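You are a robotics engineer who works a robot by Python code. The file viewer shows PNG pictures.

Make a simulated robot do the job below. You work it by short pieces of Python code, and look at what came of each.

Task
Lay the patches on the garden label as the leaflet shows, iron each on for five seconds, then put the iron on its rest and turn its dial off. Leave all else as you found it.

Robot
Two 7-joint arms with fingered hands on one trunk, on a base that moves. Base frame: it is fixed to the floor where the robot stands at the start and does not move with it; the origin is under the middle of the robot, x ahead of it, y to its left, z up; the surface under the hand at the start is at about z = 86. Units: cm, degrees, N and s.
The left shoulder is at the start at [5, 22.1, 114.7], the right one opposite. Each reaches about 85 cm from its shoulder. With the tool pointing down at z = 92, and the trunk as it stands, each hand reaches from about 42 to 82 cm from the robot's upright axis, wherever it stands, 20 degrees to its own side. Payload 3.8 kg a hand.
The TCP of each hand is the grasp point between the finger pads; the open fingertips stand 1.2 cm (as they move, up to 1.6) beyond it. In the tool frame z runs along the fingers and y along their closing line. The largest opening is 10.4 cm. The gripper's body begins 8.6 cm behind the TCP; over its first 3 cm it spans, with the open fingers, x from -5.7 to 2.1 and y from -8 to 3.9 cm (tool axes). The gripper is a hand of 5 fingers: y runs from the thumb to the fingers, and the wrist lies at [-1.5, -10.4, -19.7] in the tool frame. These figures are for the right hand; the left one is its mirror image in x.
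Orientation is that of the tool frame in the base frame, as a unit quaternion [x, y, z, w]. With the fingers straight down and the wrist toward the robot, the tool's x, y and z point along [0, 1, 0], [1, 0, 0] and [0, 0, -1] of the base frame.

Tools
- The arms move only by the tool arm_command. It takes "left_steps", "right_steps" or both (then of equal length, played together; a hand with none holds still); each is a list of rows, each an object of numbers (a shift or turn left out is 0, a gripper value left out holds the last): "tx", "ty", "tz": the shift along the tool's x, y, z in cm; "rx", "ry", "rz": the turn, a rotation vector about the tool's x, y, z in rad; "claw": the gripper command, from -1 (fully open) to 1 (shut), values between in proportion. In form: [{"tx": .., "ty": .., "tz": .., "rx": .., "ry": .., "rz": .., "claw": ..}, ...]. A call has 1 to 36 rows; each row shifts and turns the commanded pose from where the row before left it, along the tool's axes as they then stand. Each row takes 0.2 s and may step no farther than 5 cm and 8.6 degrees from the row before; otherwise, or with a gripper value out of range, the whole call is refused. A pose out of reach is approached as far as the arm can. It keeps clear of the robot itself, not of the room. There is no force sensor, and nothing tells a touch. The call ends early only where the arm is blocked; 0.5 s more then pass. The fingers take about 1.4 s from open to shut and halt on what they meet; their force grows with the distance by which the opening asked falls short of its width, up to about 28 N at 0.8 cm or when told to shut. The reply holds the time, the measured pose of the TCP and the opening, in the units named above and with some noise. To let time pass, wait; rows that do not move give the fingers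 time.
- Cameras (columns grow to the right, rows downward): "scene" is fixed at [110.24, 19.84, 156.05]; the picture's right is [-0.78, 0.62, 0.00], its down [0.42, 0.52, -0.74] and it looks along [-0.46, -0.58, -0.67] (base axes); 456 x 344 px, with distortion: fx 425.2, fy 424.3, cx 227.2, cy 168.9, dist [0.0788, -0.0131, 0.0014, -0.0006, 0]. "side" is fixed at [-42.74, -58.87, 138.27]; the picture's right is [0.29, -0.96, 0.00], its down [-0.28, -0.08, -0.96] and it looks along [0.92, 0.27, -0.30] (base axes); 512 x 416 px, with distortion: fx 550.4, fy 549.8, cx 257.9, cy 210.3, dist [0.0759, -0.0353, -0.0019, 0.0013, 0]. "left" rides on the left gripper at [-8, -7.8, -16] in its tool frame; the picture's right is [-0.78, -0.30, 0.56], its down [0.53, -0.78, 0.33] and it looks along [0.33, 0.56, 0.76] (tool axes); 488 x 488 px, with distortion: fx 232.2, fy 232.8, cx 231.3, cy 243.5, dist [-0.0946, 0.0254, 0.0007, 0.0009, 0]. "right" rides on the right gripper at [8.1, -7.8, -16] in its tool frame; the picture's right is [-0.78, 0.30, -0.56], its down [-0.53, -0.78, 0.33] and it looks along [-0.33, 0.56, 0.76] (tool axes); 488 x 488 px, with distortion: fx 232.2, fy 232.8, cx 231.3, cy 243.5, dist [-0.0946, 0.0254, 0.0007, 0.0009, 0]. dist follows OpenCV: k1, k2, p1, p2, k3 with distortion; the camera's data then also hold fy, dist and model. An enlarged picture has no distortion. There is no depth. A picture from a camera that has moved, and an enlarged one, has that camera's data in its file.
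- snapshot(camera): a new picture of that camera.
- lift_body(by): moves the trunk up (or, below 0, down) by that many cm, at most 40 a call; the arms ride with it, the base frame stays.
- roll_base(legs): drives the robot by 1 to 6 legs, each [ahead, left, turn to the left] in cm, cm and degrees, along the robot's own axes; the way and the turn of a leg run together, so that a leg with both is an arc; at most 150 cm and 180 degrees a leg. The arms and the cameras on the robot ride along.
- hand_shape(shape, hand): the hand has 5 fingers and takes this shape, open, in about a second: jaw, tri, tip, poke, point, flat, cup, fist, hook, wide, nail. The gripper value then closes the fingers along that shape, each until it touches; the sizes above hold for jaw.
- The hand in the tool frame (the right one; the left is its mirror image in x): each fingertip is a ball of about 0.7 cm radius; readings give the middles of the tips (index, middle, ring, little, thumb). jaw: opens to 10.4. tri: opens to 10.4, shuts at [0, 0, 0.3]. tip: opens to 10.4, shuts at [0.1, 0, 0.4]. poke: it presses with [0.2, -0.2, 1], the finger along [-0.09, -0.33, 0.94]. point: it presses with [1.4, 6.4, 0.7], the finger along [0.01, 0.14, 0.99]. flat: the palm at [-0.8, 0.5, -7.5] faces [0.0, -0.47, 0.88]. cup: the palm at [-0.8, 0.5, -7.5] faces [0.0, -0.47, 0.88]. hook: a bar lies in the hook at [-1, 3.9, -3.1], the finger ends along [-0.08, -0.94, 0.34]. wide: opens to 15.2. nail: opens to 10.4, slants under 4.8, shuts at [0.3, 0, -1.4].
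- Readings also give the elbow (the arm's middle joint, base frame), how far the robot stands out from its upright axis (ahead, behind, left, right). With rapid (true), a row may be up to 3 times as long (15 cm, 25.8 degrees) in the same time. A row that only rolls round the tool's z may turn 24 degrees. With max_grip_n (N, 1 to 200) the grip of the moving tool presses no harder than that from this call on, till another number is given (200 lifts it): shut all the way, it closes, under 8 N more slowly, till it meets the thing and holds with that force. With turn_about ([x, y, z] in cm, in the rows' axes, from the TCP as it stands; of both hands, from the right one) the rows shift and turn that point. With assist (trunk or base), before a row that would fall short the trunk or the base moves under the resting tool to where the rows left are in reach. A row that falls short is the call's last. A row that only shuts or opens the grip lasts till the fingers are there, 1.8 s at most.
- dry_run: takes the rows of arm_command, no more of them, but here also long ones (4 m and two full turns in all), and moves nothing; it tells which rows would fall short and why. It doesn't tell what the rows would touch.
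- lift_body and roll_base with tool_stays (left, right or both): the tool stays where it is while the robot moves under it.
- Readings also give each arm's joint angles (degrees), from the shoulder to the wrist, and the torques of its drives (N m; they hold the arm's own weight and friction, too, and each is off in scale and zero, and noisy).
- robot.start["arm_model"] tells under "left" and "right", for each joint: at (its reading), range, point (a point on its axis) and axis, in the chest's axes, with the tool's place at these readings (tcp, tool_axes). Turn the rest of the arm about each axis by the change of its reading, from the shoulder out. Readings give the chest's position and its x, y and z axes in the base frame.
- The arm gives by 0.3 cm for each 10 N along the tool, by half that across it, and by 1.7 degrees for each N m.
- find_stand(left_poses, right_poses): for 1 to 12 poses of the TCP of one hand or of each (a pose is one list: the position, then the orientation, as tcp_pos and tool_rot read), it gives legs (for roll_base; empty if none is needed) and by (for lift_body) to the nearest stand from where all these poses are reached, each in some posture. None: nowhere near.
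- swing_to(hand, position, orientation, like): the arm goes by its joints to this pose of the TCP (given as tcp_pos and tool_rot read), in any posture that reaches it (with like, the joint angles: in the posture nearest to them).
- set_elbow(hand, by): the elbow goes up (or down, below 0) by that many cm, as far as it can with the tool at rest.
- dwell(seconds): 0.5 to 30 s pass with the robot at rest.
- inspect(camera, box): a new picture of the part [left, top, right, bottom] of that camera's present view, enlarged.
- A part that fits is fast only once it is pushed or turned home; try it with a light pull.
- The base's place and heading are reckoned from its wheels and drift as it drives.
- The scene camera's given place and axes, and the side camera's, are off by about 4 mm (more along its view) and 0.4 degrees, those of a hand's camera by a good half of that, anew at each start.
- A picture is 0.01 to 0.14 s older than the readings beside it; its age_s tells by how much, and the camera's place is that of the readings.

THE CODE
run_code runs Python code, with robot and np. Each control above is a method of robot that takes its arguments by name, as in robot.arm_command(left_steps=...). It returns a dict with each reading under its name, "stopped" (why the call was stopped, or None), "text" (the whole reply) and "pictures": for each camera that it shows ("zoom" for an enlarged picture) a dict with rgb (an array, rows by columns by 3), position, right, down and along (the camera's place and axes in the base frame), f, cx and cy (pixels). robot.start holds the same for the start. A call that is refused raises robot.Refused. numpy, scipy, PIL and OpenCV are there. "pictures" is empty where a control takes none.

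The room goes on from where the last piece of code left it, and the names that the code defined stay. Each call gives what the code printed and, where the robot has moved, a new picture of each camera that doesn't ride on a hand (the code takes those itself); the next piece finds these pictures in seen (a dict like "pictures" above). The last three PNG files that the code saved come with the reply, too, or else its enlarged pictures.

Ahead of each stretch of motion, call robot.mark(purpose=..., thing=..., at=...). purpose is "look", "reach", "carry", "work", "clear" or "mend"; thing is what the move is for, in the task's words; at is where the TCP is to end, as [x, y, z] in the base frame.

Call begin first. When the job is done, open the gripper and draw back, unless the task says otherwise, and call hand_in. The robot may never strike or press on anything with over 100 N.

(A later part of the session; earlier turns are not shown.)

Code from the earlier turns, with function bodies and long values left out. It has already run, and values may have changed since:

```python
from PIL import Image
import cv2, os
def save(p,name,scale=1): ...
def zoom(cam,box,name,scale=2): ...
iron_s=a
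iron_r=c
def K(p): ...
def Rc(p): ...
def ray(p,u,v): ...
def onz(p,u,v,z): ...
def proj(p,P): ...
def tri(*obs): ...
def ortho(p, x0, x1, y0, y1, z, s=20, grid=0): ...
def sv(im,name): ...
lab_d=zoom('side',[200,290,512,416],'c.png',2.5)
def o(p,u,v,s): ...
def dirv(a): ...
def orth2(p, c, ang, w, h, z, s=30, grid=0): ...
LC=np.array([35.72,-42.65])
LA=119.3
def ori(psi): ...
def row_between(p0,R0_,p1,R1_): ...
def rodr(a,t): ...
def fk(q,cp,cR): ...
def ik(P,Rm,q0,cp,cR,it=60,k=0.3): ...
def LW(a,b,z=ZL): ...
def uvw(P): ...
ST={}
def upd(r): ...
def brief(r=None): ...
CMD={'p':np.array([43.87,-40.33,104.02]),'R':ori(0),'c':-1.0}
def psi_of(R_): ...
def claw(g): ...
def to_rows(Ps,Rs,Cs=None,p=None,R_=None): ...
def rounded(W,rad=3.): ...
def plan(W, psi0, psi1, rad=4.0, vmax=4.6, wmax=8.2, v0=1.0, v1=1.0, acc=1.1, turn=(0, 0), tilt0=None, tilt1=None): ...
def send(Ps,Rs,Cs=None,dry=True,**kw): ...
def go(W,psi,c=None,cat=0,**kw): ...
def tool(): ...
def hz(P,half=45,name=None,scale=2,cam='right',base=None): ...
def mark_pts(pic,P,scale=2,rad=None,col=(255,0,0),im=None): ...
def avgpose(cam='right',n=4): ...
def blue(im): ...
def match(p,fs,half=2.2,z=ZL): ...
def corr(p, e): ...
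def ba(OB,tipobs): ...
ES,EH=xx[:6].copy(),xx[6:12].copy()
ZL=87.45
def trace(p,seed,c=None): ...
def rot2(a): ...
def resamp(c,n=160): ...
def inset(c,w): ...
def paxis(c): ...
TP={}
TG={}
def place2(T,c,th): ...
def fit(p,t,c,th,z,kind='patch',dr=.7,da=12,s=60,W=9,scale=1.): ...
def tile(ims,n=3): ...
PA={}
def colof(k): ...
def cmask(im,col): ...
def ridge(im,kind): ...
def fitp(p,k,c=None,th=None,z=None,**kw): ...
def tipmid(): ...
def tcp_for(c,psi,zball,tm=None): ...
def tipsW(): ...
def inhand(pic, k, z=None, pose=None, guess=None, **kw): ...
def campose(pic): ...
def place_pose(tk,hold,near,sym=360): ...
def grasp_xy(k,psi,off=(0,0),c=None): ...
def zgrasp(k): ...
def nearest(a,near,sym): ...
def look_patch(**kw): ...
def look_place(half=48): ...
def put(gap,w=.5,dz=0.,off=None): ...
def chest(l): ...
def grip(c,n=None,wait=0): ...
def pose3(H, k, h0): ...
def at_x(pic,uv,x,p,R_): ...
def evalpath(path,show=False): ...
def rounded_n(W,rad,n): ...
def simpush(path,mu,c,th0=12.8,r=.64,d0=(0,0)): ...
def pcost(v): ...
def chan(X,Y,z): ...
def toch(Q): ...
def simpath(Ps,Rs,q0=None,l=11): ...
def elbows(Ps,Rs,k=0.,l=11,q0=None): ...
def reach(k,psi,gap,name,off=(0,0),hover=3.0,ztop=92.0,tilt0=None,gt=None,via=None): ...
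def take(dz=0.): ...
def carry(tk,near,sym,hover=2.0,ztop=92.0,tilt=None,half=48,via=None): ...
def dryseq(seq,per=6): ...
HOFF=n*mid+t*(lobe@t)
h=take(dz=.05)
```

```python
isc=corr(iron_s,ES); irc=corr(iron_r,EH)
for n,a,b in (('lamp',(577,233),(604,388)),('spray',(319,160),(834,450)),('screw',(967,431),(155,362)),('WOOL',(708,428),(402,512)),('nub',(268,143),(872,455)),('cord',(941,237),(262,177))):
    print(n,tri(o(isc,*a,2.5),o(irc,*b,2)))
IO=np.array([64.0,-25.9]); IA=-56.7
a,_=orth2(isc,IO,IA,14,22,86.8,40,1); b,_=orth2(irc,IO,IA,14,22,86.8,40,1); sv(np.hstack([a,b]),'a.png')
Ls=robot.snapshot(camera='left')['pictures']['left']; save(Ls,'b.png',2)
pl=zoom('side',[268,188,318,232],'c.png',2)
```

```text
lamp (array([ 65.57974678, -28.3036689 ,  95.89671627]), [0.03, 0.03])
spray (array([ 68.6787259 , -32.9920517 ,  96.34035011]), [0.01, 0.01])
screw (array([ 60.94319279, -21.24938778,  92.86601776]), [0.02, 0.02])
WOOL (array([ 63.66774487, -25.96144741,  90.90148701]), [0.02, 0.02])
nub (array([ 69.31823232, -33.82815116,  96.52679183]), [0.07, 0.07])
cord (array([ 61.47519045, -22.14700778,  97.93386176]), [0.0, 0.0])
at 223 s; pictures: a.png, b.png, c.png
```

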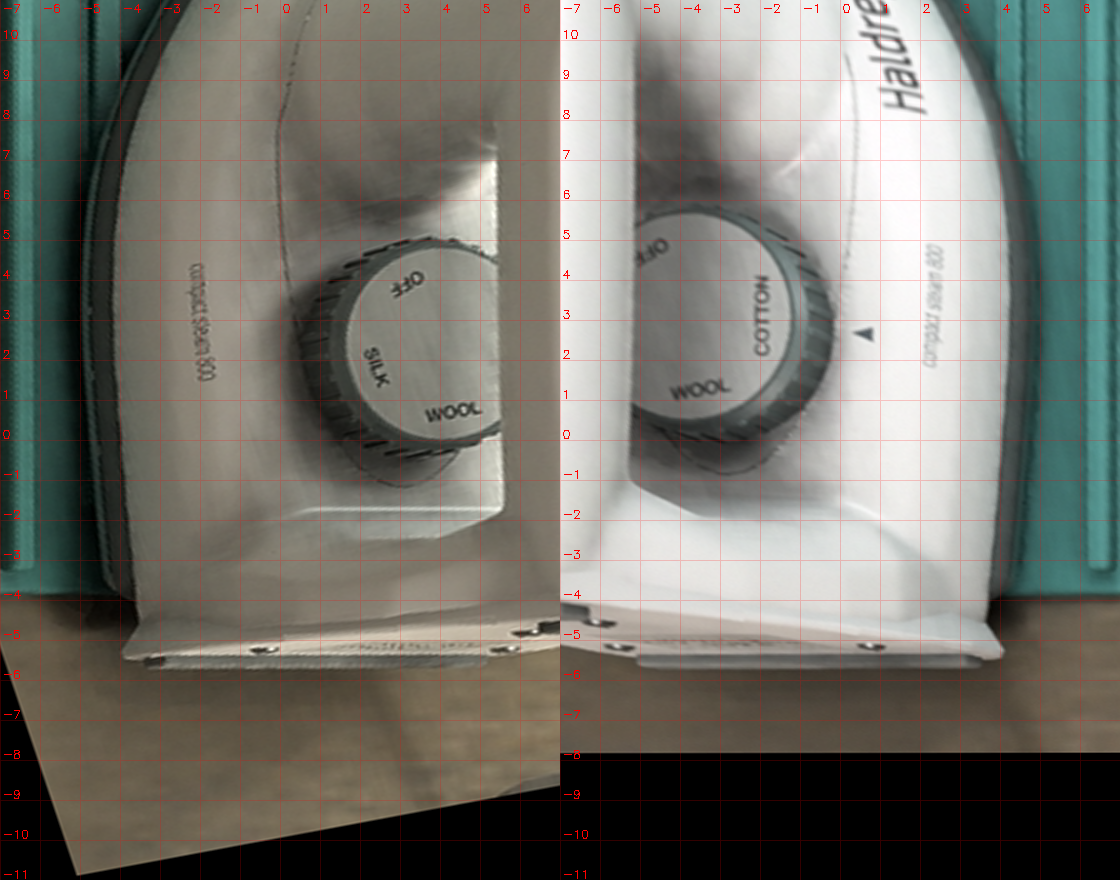

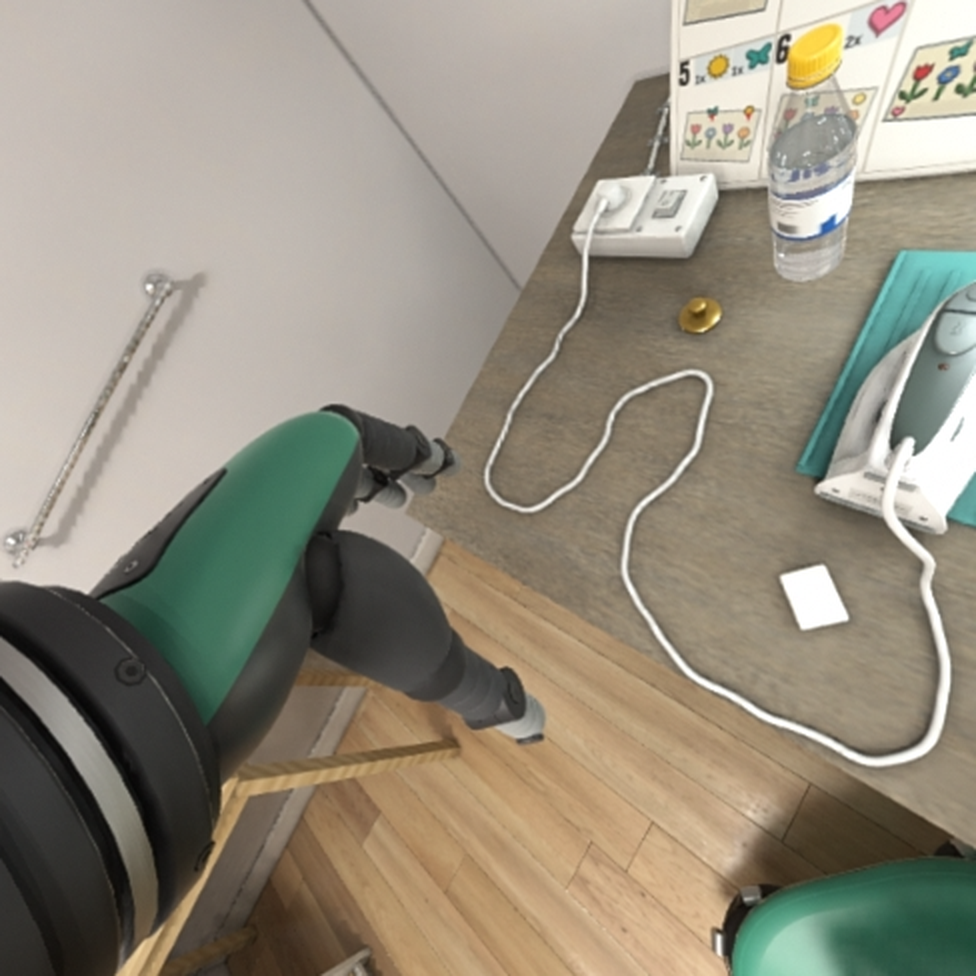

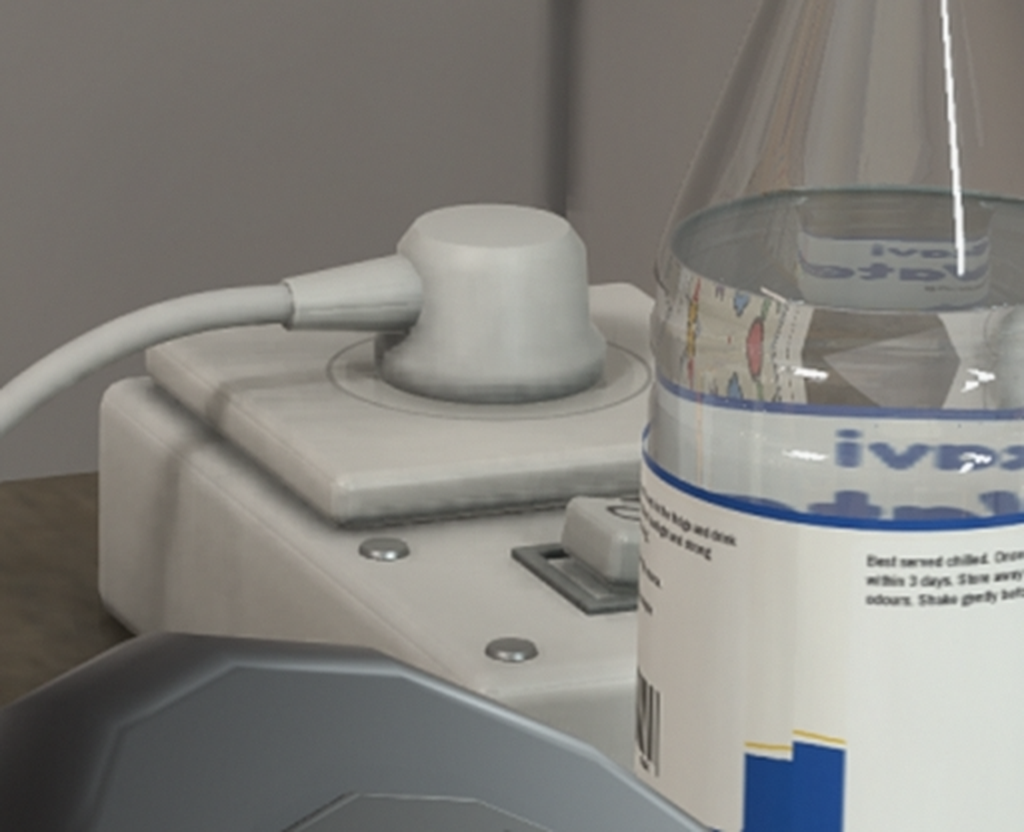

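```python
IO=np.array([64.0,-25.9])+2.0*dirv(IA)[:2]
a,_=orth2(isc,IO,IA,12,24,86.75,36,1); b,_=orth2(irc,IO,IA,12,24,86.75,36,1)
Lz=hz([64,-26,91],62,cam='left',base=Ls); c,_=orth2(Lz,IO,IA,12,24,95.3,36,1)
sv(np.hstack([a,b,c]),'a.png')
a,_=orth2(isc,IO,IA,8,10,90.9,70,1); b,_=orth2(irc,IO,IA,8,10,90.9,70,1); sv(np.hstack([a,b]),'b.png')
def elev(p,c,ang,w,z0,z1,s=40,lat=0):
    W=int(w*s); Hh=int((z1-z0)*s); A,B=np.meshgrid((np.arange(W)+.5)/s-w/2,z1-(np.arange(Hh)+.5)/s)
    P=np.r_[c,0]+lat*dirv(ang-90)+A.reshape(-1,1)*dirv(ang)+B.reshape(-1,1)*np.array([0,0,1.]); uv=proj(p,P).astype(np.float32)
    im=cv2.remap(p['rgb'].astype(np.uint8),uv[:,0].reshape(Hh,W),uv[:,1].reshape(Hh,W),cv2.INTER_CUBIC); ov=im.copy()
    for t in range(-int(w/2),int(w/2)+1): cv2.line(ov,(int(W/2+t*s),0),(int(W/2+t*s),Hh),(255,0,0),1); cv2.putText(im,str(t),(int(W/2+t*s)+2,12),0,.4,(255,0,0),1)
    for t in range(int(z0),int(z1)+1): cv2.line(ov,(0,int((z1-t)*s)),(W,int((z1-t)*s)),(255,0,0),1); cv2.putText(im,str(t),(2,int((z1-t)*s)-2),0,.4,(255,0,0),1)
    return cv2.addWeighted(im,.8,ov,.2,0)
sv(np.vstack([elev(lab_d,IO,IA,28,85,102,36),elev(isc,IO,IA,28,85,102,36)]),'c.png')
```

```text
at 223 s; pictures: a.png, b.png, c.png
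```

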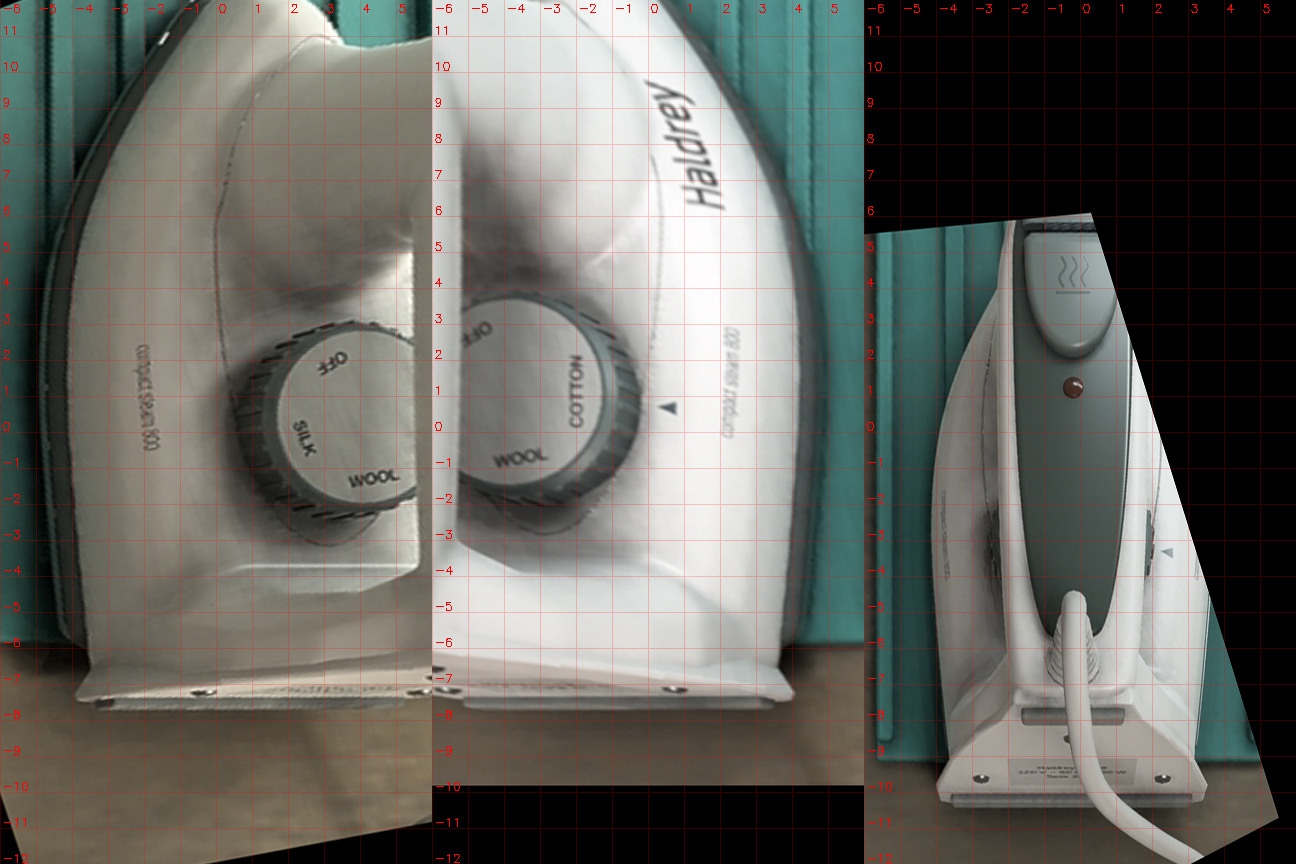

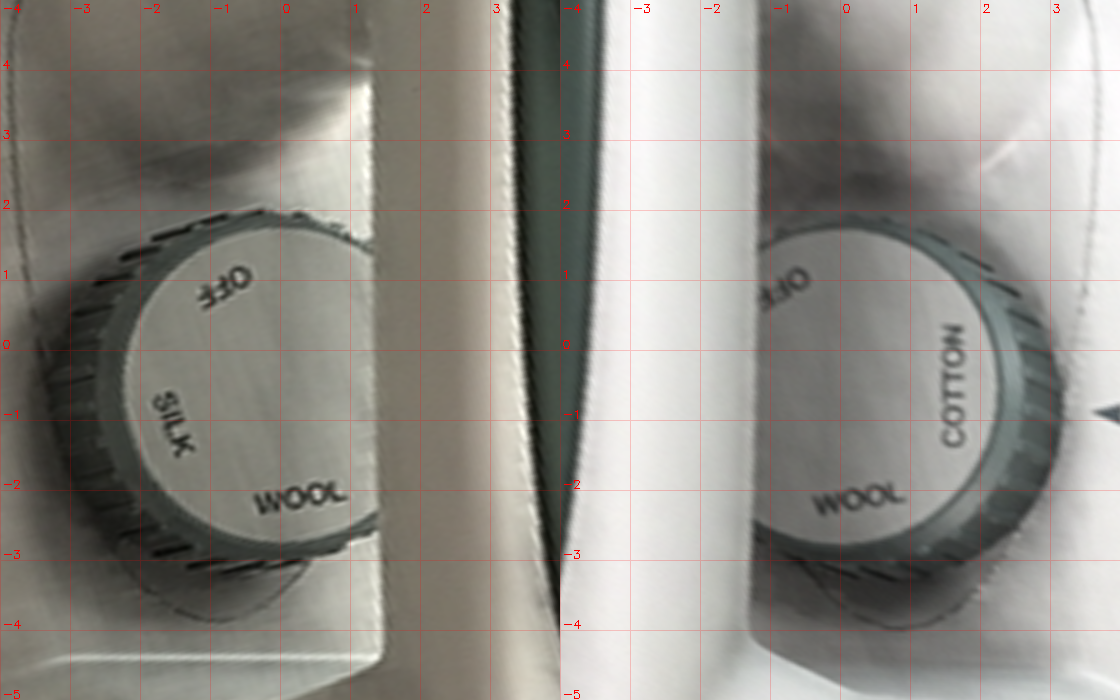

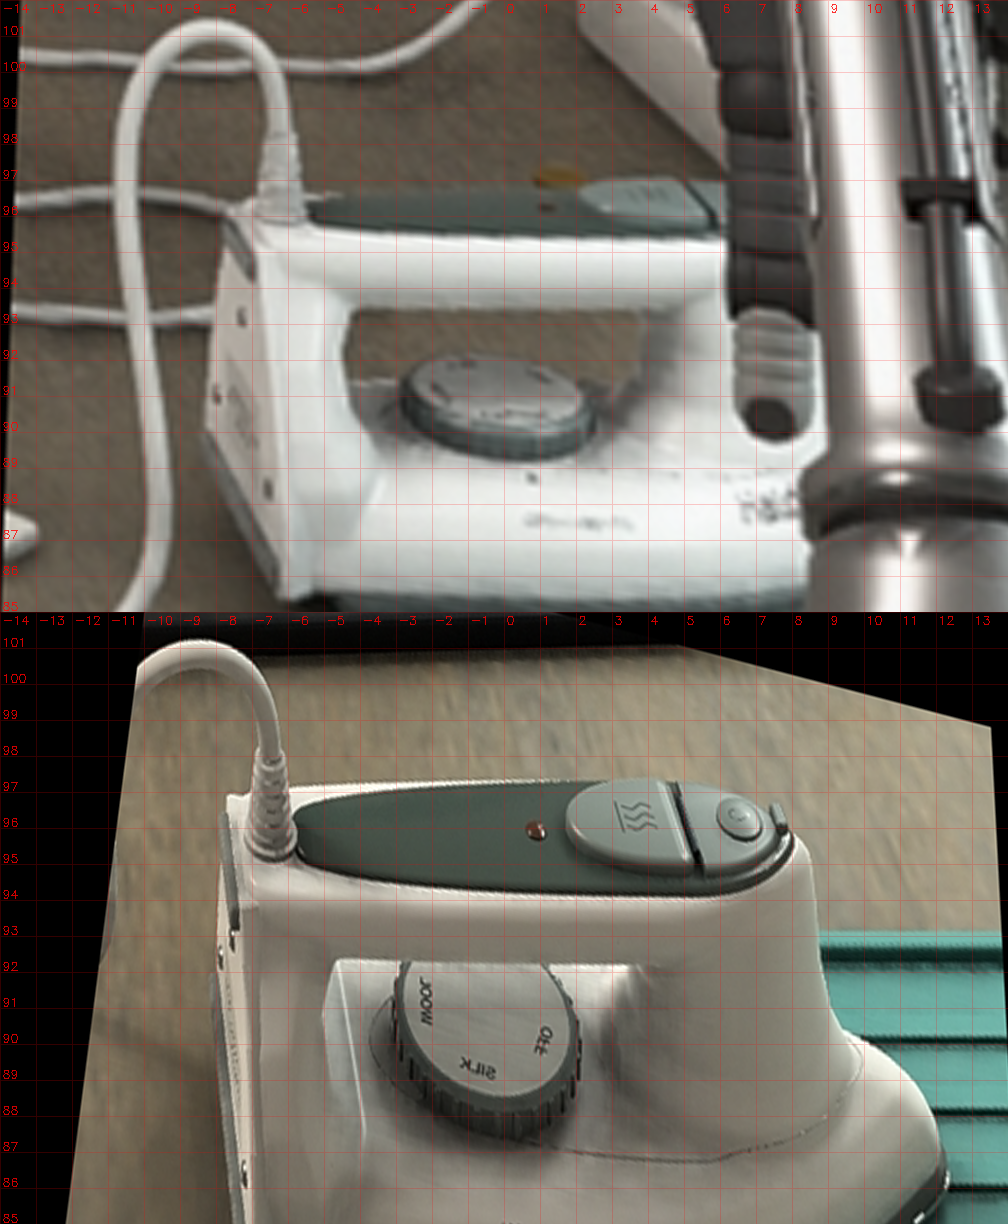

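```python
ls2=zoom('scene',[240,85,350,168],'t1.png',2.5); lc=corr(ls2,ES)
im,f=orth2(lc,LC,LA,31,23,ZL+.4,38); im=im.copy()
for tk,T in TG.items():
    Q=place2(TP[T['t']],T['c'],T['th'])-LC; ab=np.stack([Q@dirv(LA-90)[:2],Q@dirv(LA)[:2]],1)
    cv2.polylines(im,[np.round(np.c_[(ab[:,0]+15.5)*38,(11.5-ab[:,1])*38]-.5).astype(np.int32)],True,(255,255,255),1)
sv(im,'a.png')
lf=zoom('scene',[92,128,152,178],'b.png',2)
ld2=zoom('side',[225,305,400,416],'c.png',2.5)
os.utime('a.png'); os.utime('b.png'); os.utime('c.png')
```

```text
at 223 s; pictures: a.png, b.png, c.png
```

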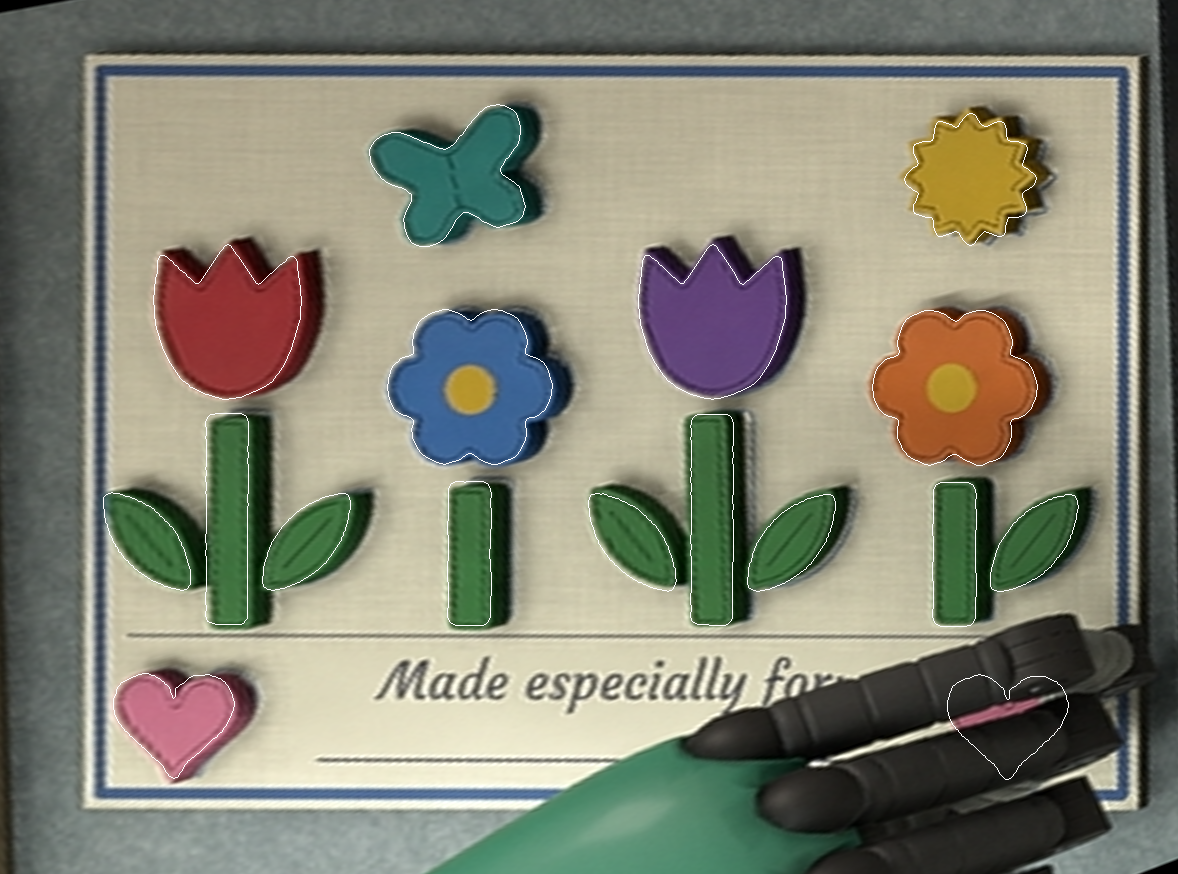

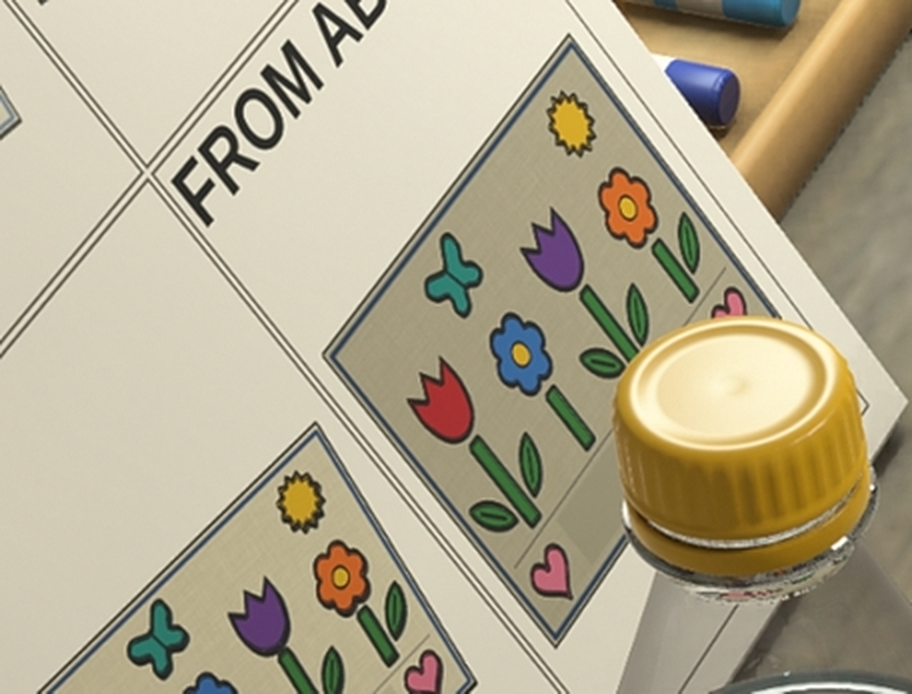

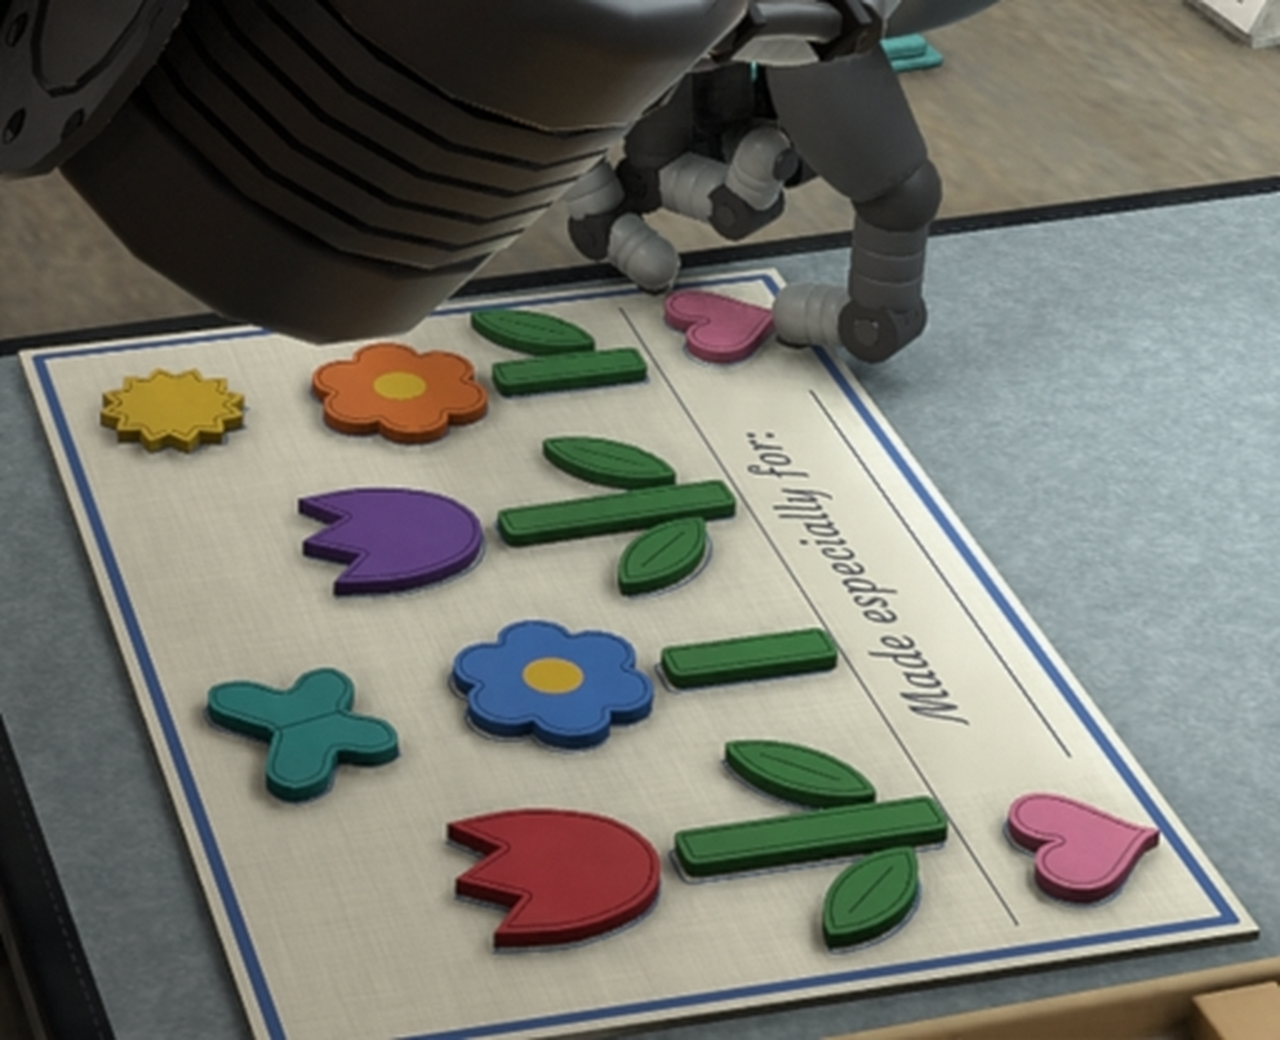

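```python
def IW(r,f,z,o_=None,a=None):
    o_=IO if o_ is None else o_; a=IA if a is None else a
    return np.r_[o_,z]+r*dirv(a-90)+f*dirv(a)
G=IW(0,1.0,93.6)
robot.mark(purpose='reach',thing='iron',at=list(G))
p=CMD['p']
go([p+[0,0,5],np.r_[(p[:2]+G[:2])/2,102],IW(0,1.0,101.5)],IA+90,rad=8,turn=(2.5,0),v0=.7); brief()
r=upd(robot.hand_shape(shape='jaw',hand='right')); print(ST['right_fingertips'])
HI=hz(IW(0,2,91),100,'a.png'); print(campose(HI)[0]-CMD['p'])
iron_d=zoom('side',[205,205,335,310],'b.png',2.5)
ls2=zoom('scene',[240,85,350,168],'c.png',2.5)
```

```text
t 225.6 stop None pos [65.66, -28.3, 101.51] psi 33.7 z [-0.002 -0.004 -1.   ] gap 3.04 q [61.2, 31.6, -31.7, 56.8, 62.0, -71.9, -29.2] elb [25.71, -36.42, 115.13]
[[0.57, 5.78, 0.39], [-1.11, 5.33, 0.47], [-2.77, 5.12, 0.22], [-4.34, 4.65, -1.44], [0.03, -5.91, 0.3]]
[-0.01678787 -0.04488424  0.02521274]
at 226 s; pictures: scene, side, a.png, b.png, c.png
```

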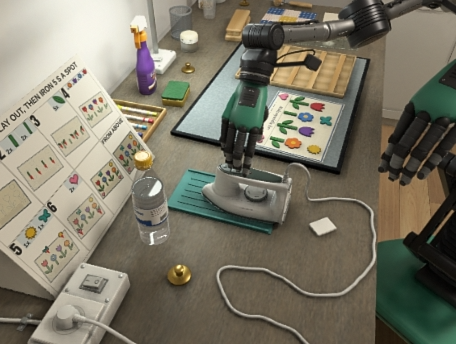

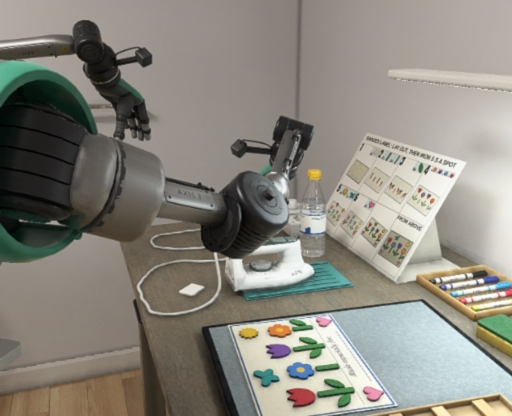

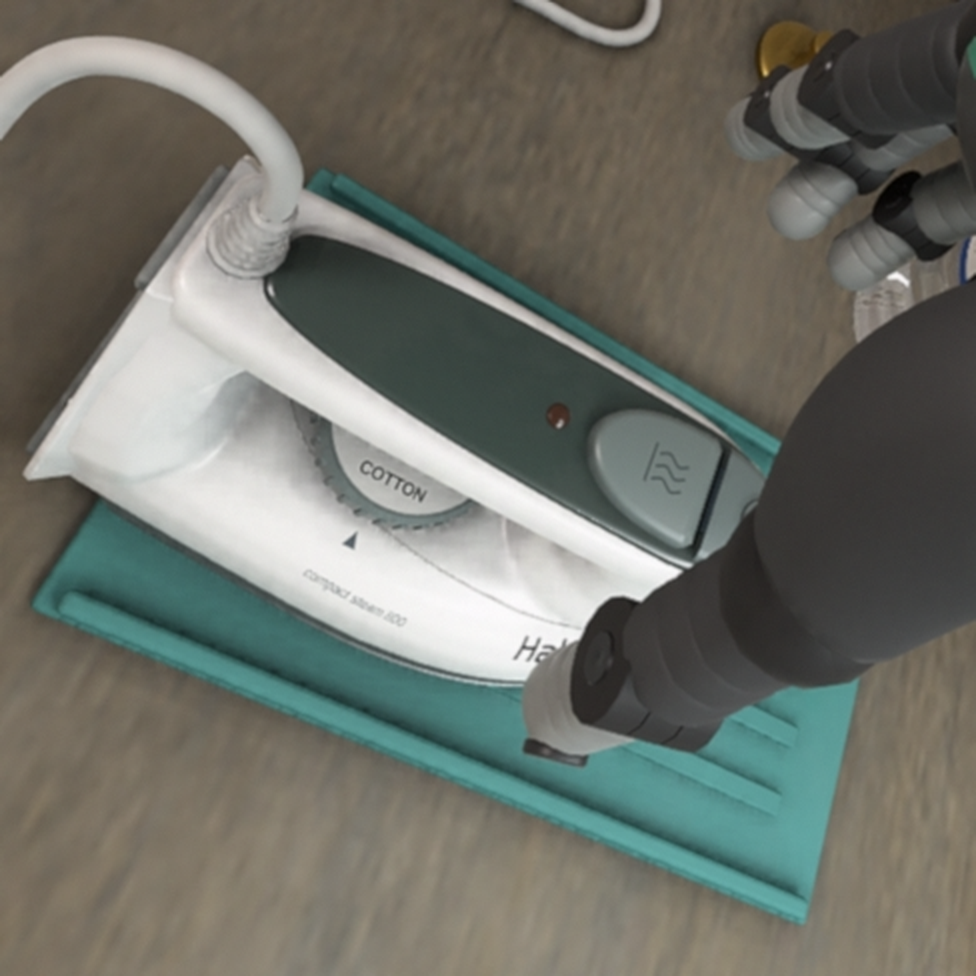

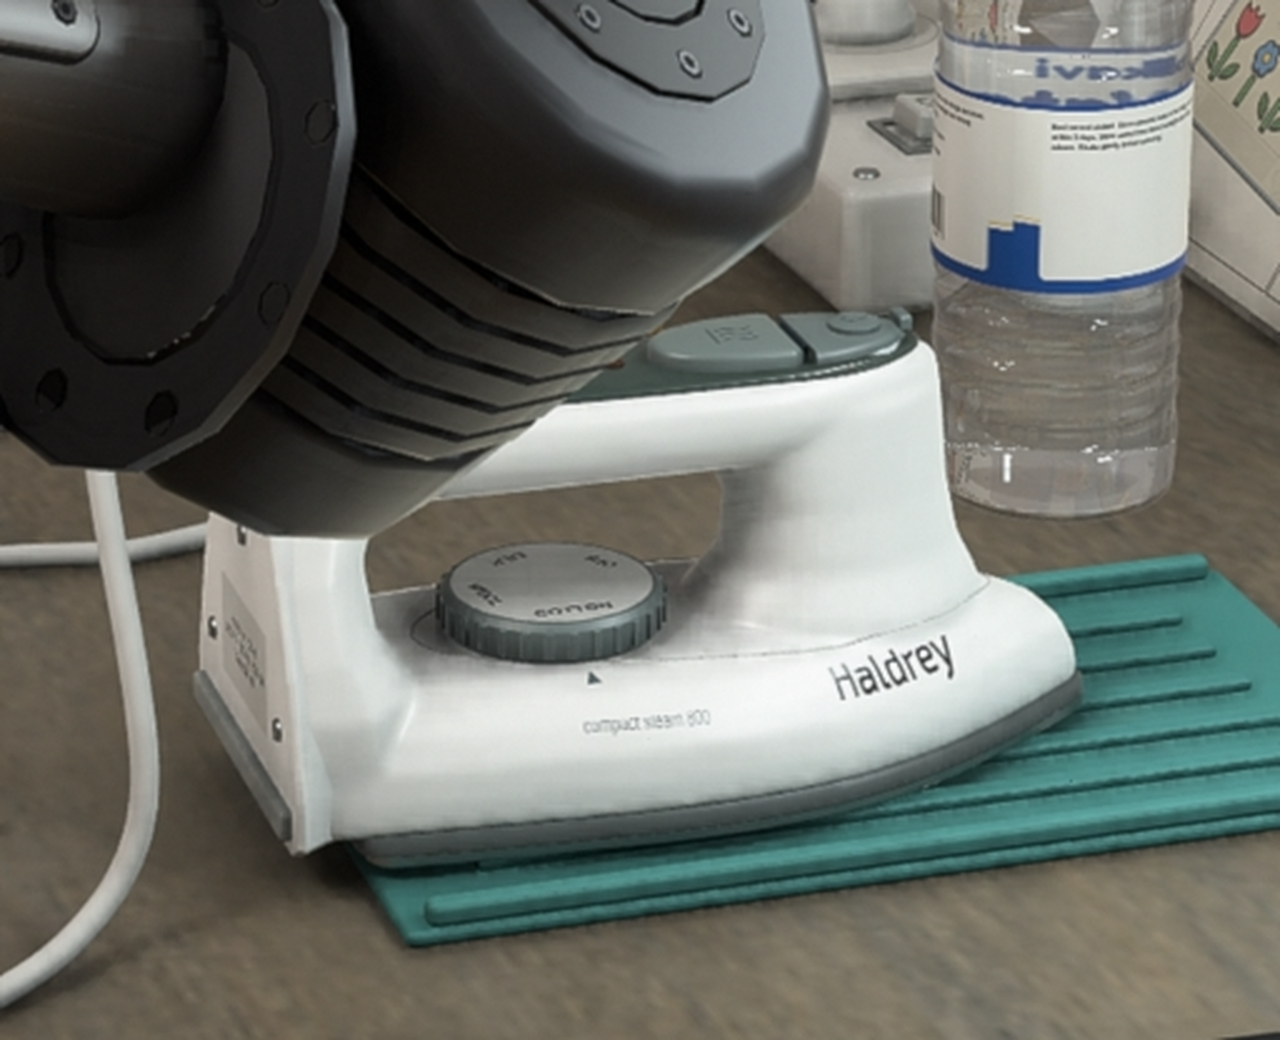

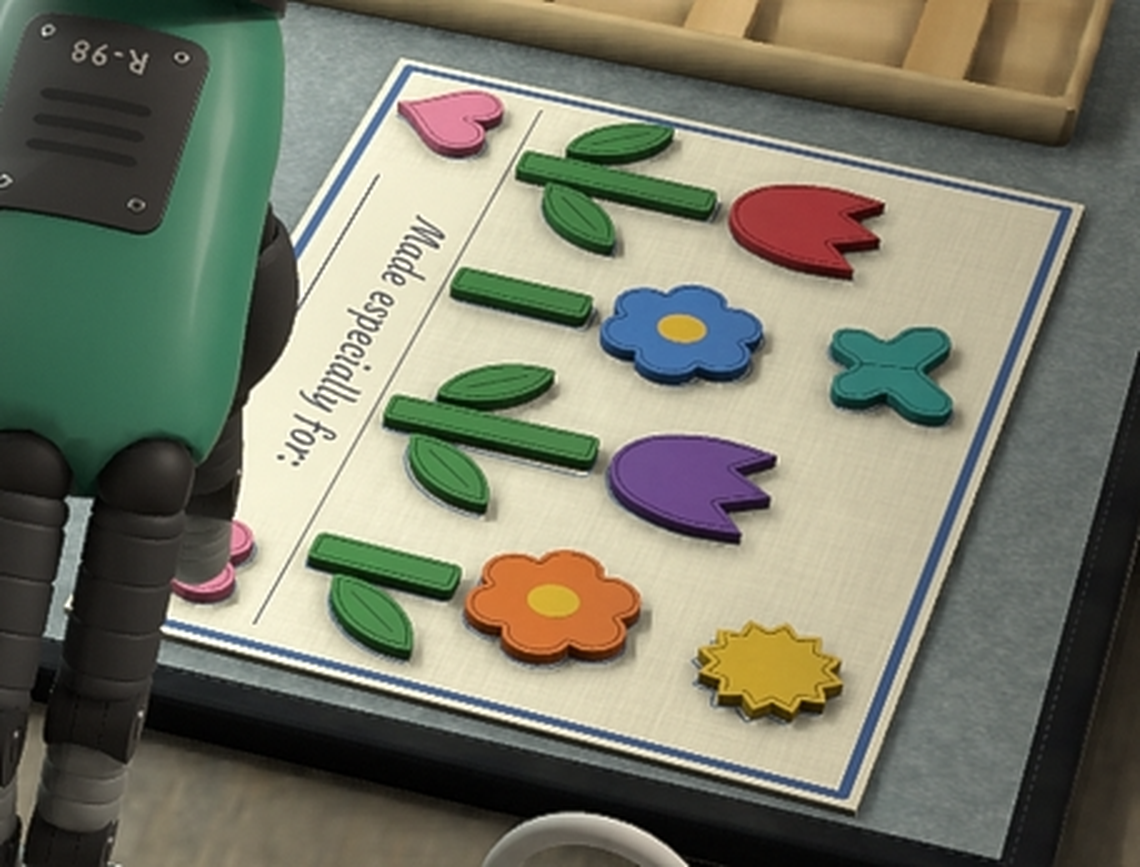

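```python
import inspect as _ins
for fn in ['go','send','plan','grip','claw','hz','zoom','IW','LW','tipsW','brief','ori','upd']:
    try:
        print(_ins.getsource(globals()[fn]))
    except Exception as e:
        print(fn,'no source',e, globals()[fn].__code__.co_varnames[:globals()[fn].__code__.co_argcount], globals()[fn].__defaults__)
print(CMD)
print({k:v for k,v in ST.items() if k not in('pictures','text')})
```

```text
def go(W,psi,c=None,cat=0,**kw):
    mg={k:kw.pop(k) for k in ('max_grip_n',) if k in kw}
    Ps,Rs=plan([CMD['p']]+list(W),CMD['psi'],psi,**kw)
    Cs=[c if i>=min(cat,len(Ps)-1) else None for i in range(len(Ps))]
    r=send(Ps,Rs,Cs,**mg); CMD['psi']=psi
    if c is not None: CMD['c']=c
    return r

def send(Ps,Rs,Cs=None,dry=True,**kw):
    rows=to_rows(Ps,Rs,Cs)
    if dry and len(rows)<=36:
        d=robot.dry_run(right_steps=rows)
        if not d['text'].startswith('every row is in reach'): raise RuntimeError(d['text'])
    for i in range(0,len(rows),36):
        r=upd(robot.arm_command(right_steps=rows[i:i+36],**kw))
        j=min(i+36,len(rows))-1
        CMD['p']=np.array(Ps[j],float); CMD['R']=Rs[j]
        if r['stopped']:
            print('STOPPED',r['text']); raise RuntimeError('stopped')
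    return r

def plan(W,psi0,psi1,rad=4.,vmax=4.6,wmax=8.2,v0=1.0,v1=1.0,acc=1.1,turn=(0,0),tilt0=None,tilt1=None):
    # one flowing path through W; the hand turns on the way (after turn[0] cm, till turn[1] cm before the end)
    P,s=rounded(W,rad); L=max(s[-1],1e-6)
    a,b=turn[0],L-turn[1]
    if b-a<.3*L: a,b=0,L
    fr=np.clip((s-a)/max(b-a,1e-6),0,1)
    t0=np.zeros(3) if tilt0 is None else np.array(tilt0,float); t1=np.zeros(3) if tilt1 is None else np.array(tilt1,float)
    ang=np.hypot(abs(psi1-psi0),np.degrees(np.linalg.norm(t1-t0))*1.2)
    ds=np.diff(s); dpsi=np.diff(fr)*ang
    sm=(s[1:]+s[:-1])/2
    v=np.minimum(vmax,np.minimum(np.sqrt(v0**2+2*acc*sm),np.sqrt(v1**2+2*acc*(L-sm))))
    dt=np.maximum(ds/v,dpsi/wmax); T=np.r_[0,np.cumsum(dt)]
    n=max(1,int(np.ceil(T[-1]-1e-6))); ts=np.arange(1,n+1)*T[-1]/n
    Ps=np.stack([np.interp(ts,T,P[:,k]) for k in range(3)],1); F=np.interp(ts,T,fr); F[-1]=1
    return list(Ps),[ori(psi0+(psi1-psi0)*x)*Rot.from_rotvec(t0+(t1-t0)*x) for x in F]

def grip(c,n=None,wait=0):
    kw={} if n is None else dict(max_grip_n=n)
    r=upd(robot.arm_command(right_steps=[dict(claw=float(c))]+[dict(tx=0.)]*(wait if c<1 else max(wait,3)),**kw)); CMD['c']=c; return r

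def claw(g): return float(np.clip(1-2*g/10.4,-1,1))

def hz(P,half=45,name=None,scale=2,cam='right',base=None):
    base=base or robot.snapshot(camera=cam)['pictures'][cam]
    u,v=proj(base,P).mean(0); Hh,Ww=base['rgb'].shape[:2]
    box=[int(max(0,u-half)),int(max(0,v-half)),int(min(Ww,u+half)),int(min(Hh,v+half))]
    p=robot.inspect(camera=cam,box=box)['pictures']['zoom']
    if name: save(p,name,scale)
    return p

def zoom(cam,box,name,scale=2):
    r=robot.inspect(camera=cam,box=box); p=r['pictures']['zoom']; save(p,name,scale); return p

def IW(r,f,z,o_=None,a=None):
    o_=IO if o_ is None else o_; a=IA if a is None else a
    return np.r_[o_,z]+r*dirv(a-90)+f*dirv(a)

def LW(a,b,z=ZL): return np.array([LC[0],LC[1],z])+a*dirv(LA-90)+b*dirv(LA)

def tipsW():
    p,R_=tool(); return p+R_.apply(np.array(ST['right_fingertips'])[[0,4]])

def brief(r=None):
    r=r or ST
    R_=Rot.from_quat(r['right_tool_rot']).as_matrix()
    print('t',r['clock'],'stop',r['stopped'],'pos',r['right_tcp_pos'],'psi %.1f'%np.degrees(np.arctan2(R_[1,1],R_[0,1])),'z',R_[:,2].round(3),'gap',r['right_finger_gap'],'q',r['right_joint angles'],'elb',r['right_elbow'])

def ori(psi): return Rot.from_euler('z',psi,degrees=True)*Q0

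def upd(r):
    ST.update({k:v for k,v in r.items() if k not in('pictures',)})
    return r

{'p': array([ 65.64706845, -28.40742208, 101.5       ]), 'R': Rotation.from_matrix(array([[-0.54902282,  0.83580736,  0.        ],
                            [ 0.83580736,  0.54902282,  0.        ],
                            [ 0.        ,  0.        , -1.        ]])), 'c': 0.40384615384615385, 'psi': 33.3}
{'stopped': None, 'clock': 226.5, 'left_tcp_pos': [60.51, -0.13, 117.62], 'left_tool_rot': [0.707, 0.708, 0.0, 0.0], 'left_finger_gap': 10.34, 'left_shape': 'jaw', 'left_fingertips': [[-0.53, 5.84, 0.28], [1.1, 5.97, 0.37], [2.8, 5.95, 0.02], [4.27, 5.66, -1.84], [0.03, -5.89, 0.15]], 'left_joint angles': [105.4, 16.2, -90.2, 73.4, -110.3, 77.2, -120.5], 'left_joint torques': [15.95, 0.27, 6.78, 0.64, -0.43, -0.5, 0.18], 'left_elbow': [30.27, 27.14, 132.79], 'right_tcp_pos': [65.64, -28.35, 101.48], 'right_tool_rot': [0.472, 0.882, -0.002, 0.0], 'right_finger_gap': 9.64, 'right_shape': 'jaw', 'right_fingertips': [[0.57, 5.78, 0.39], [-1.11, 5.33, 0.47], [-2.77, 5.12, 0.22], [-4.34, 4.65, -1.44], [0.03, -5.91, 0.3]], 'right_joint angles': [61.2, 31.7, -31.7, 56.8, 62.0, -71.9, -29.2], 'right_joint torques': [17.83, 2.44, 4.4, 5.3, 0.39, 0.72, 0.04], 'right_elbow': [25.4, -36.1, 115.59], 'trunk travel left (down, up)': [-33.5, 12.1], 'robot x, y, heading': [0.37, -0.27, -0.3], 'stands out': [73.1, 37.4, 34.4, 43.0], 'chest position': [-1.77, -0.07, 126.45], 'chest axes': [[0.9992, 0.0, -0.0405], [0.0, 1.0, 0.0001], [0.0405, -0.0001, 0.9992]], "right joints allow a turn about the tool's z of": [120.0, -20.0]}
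at 226 s; pictures: none, as the robot has not moved
```

```python
pr=robot.snapshot(camera='right')['pictures']['right']; save(pr,'a_right',2)
zs=zoom('scene',[160,120,330,250],'a_scene',2)
zd=zoom('side',[190,170,350,320],'a_side',2)
```

```text
Traceback (most recent call last):
  File "code87", line 2, in <module>
    pr=robot.snapshot(camera='right')['pictures']['right']; save(pr,'a_right',2)
                                                            ~~~~^^^^^^^^^^^^^^^^
  File "code1", line 9, in save
    im.save(name)
    ~~~~~~~^^^^^^
ValueError: unknown file extension:
at 226 s; pictures: none, as the robot has not moved
```

```python
pr=robot.snapshot(camera='right')['pictures']['right']; save(pr,'a_right.png',2)
zs=zoom('scene',[160,120,330,250],'a_scene.png',2)
zd=zoom('side',[190,170,350,320],'a_side.png',2)
```

```text
at 226 s; pictures: a_right.png, a_scene.png, a_side.png
```

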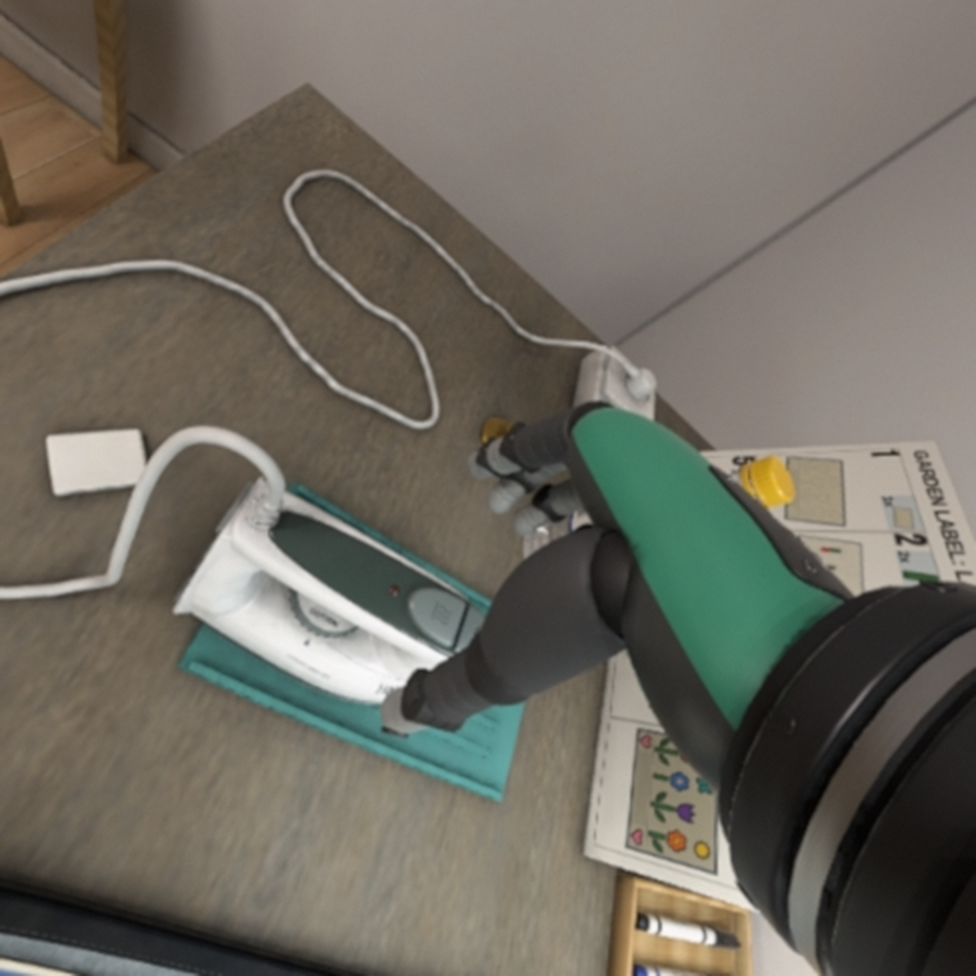

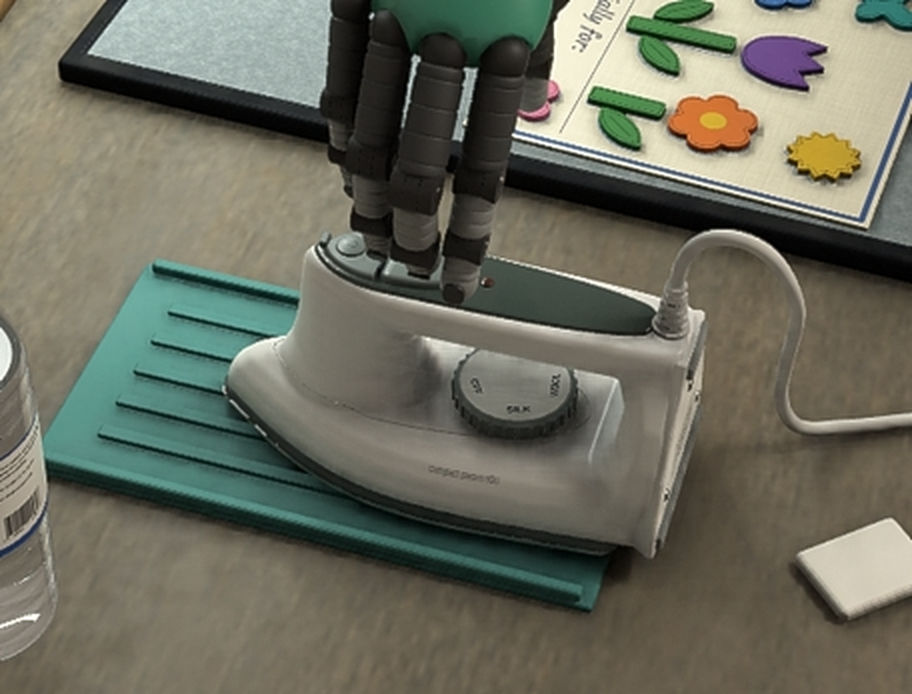

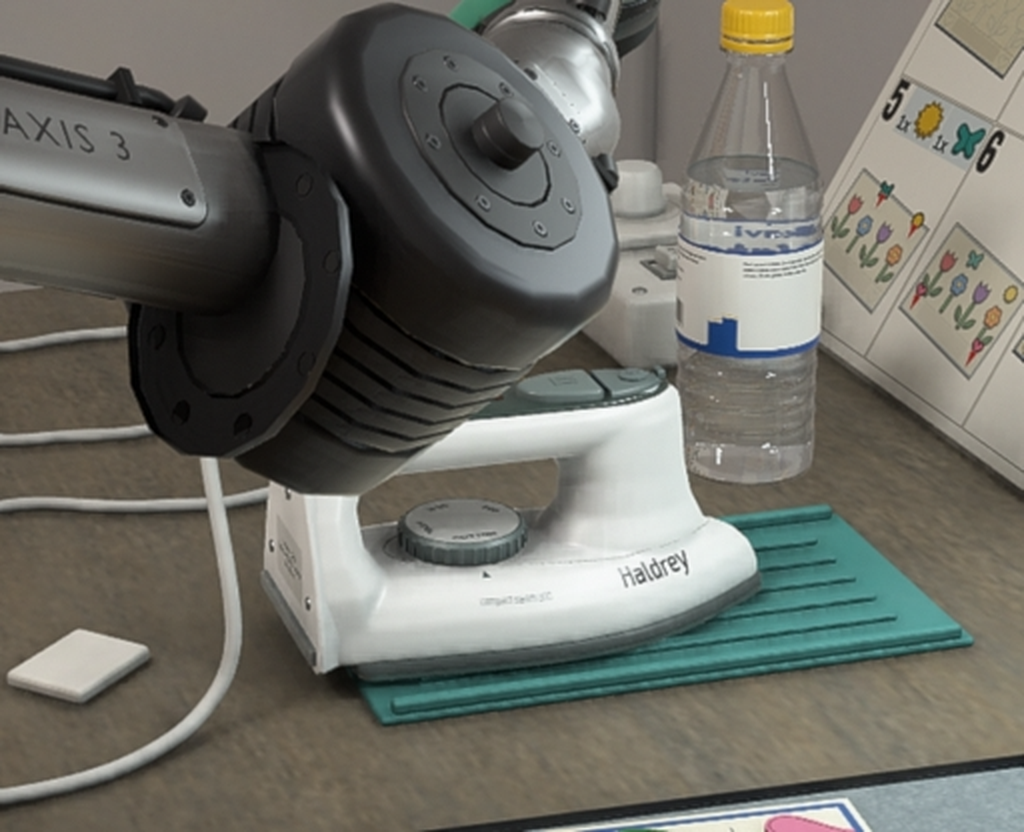

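```python
ps=robot.snapshot(camera='side')['pictures']['side']; save(ps,'a_side_full.png',2)
z1=zoom('side',[310,130,440,290],'a_leaf.png',2)
z2=zoom('right',[280,200,488,460],'a_leaf2.png',2)
```

```text
at 226 s; pictures: a_side_full.png, a_leaf.png, a_leaf2.png
```

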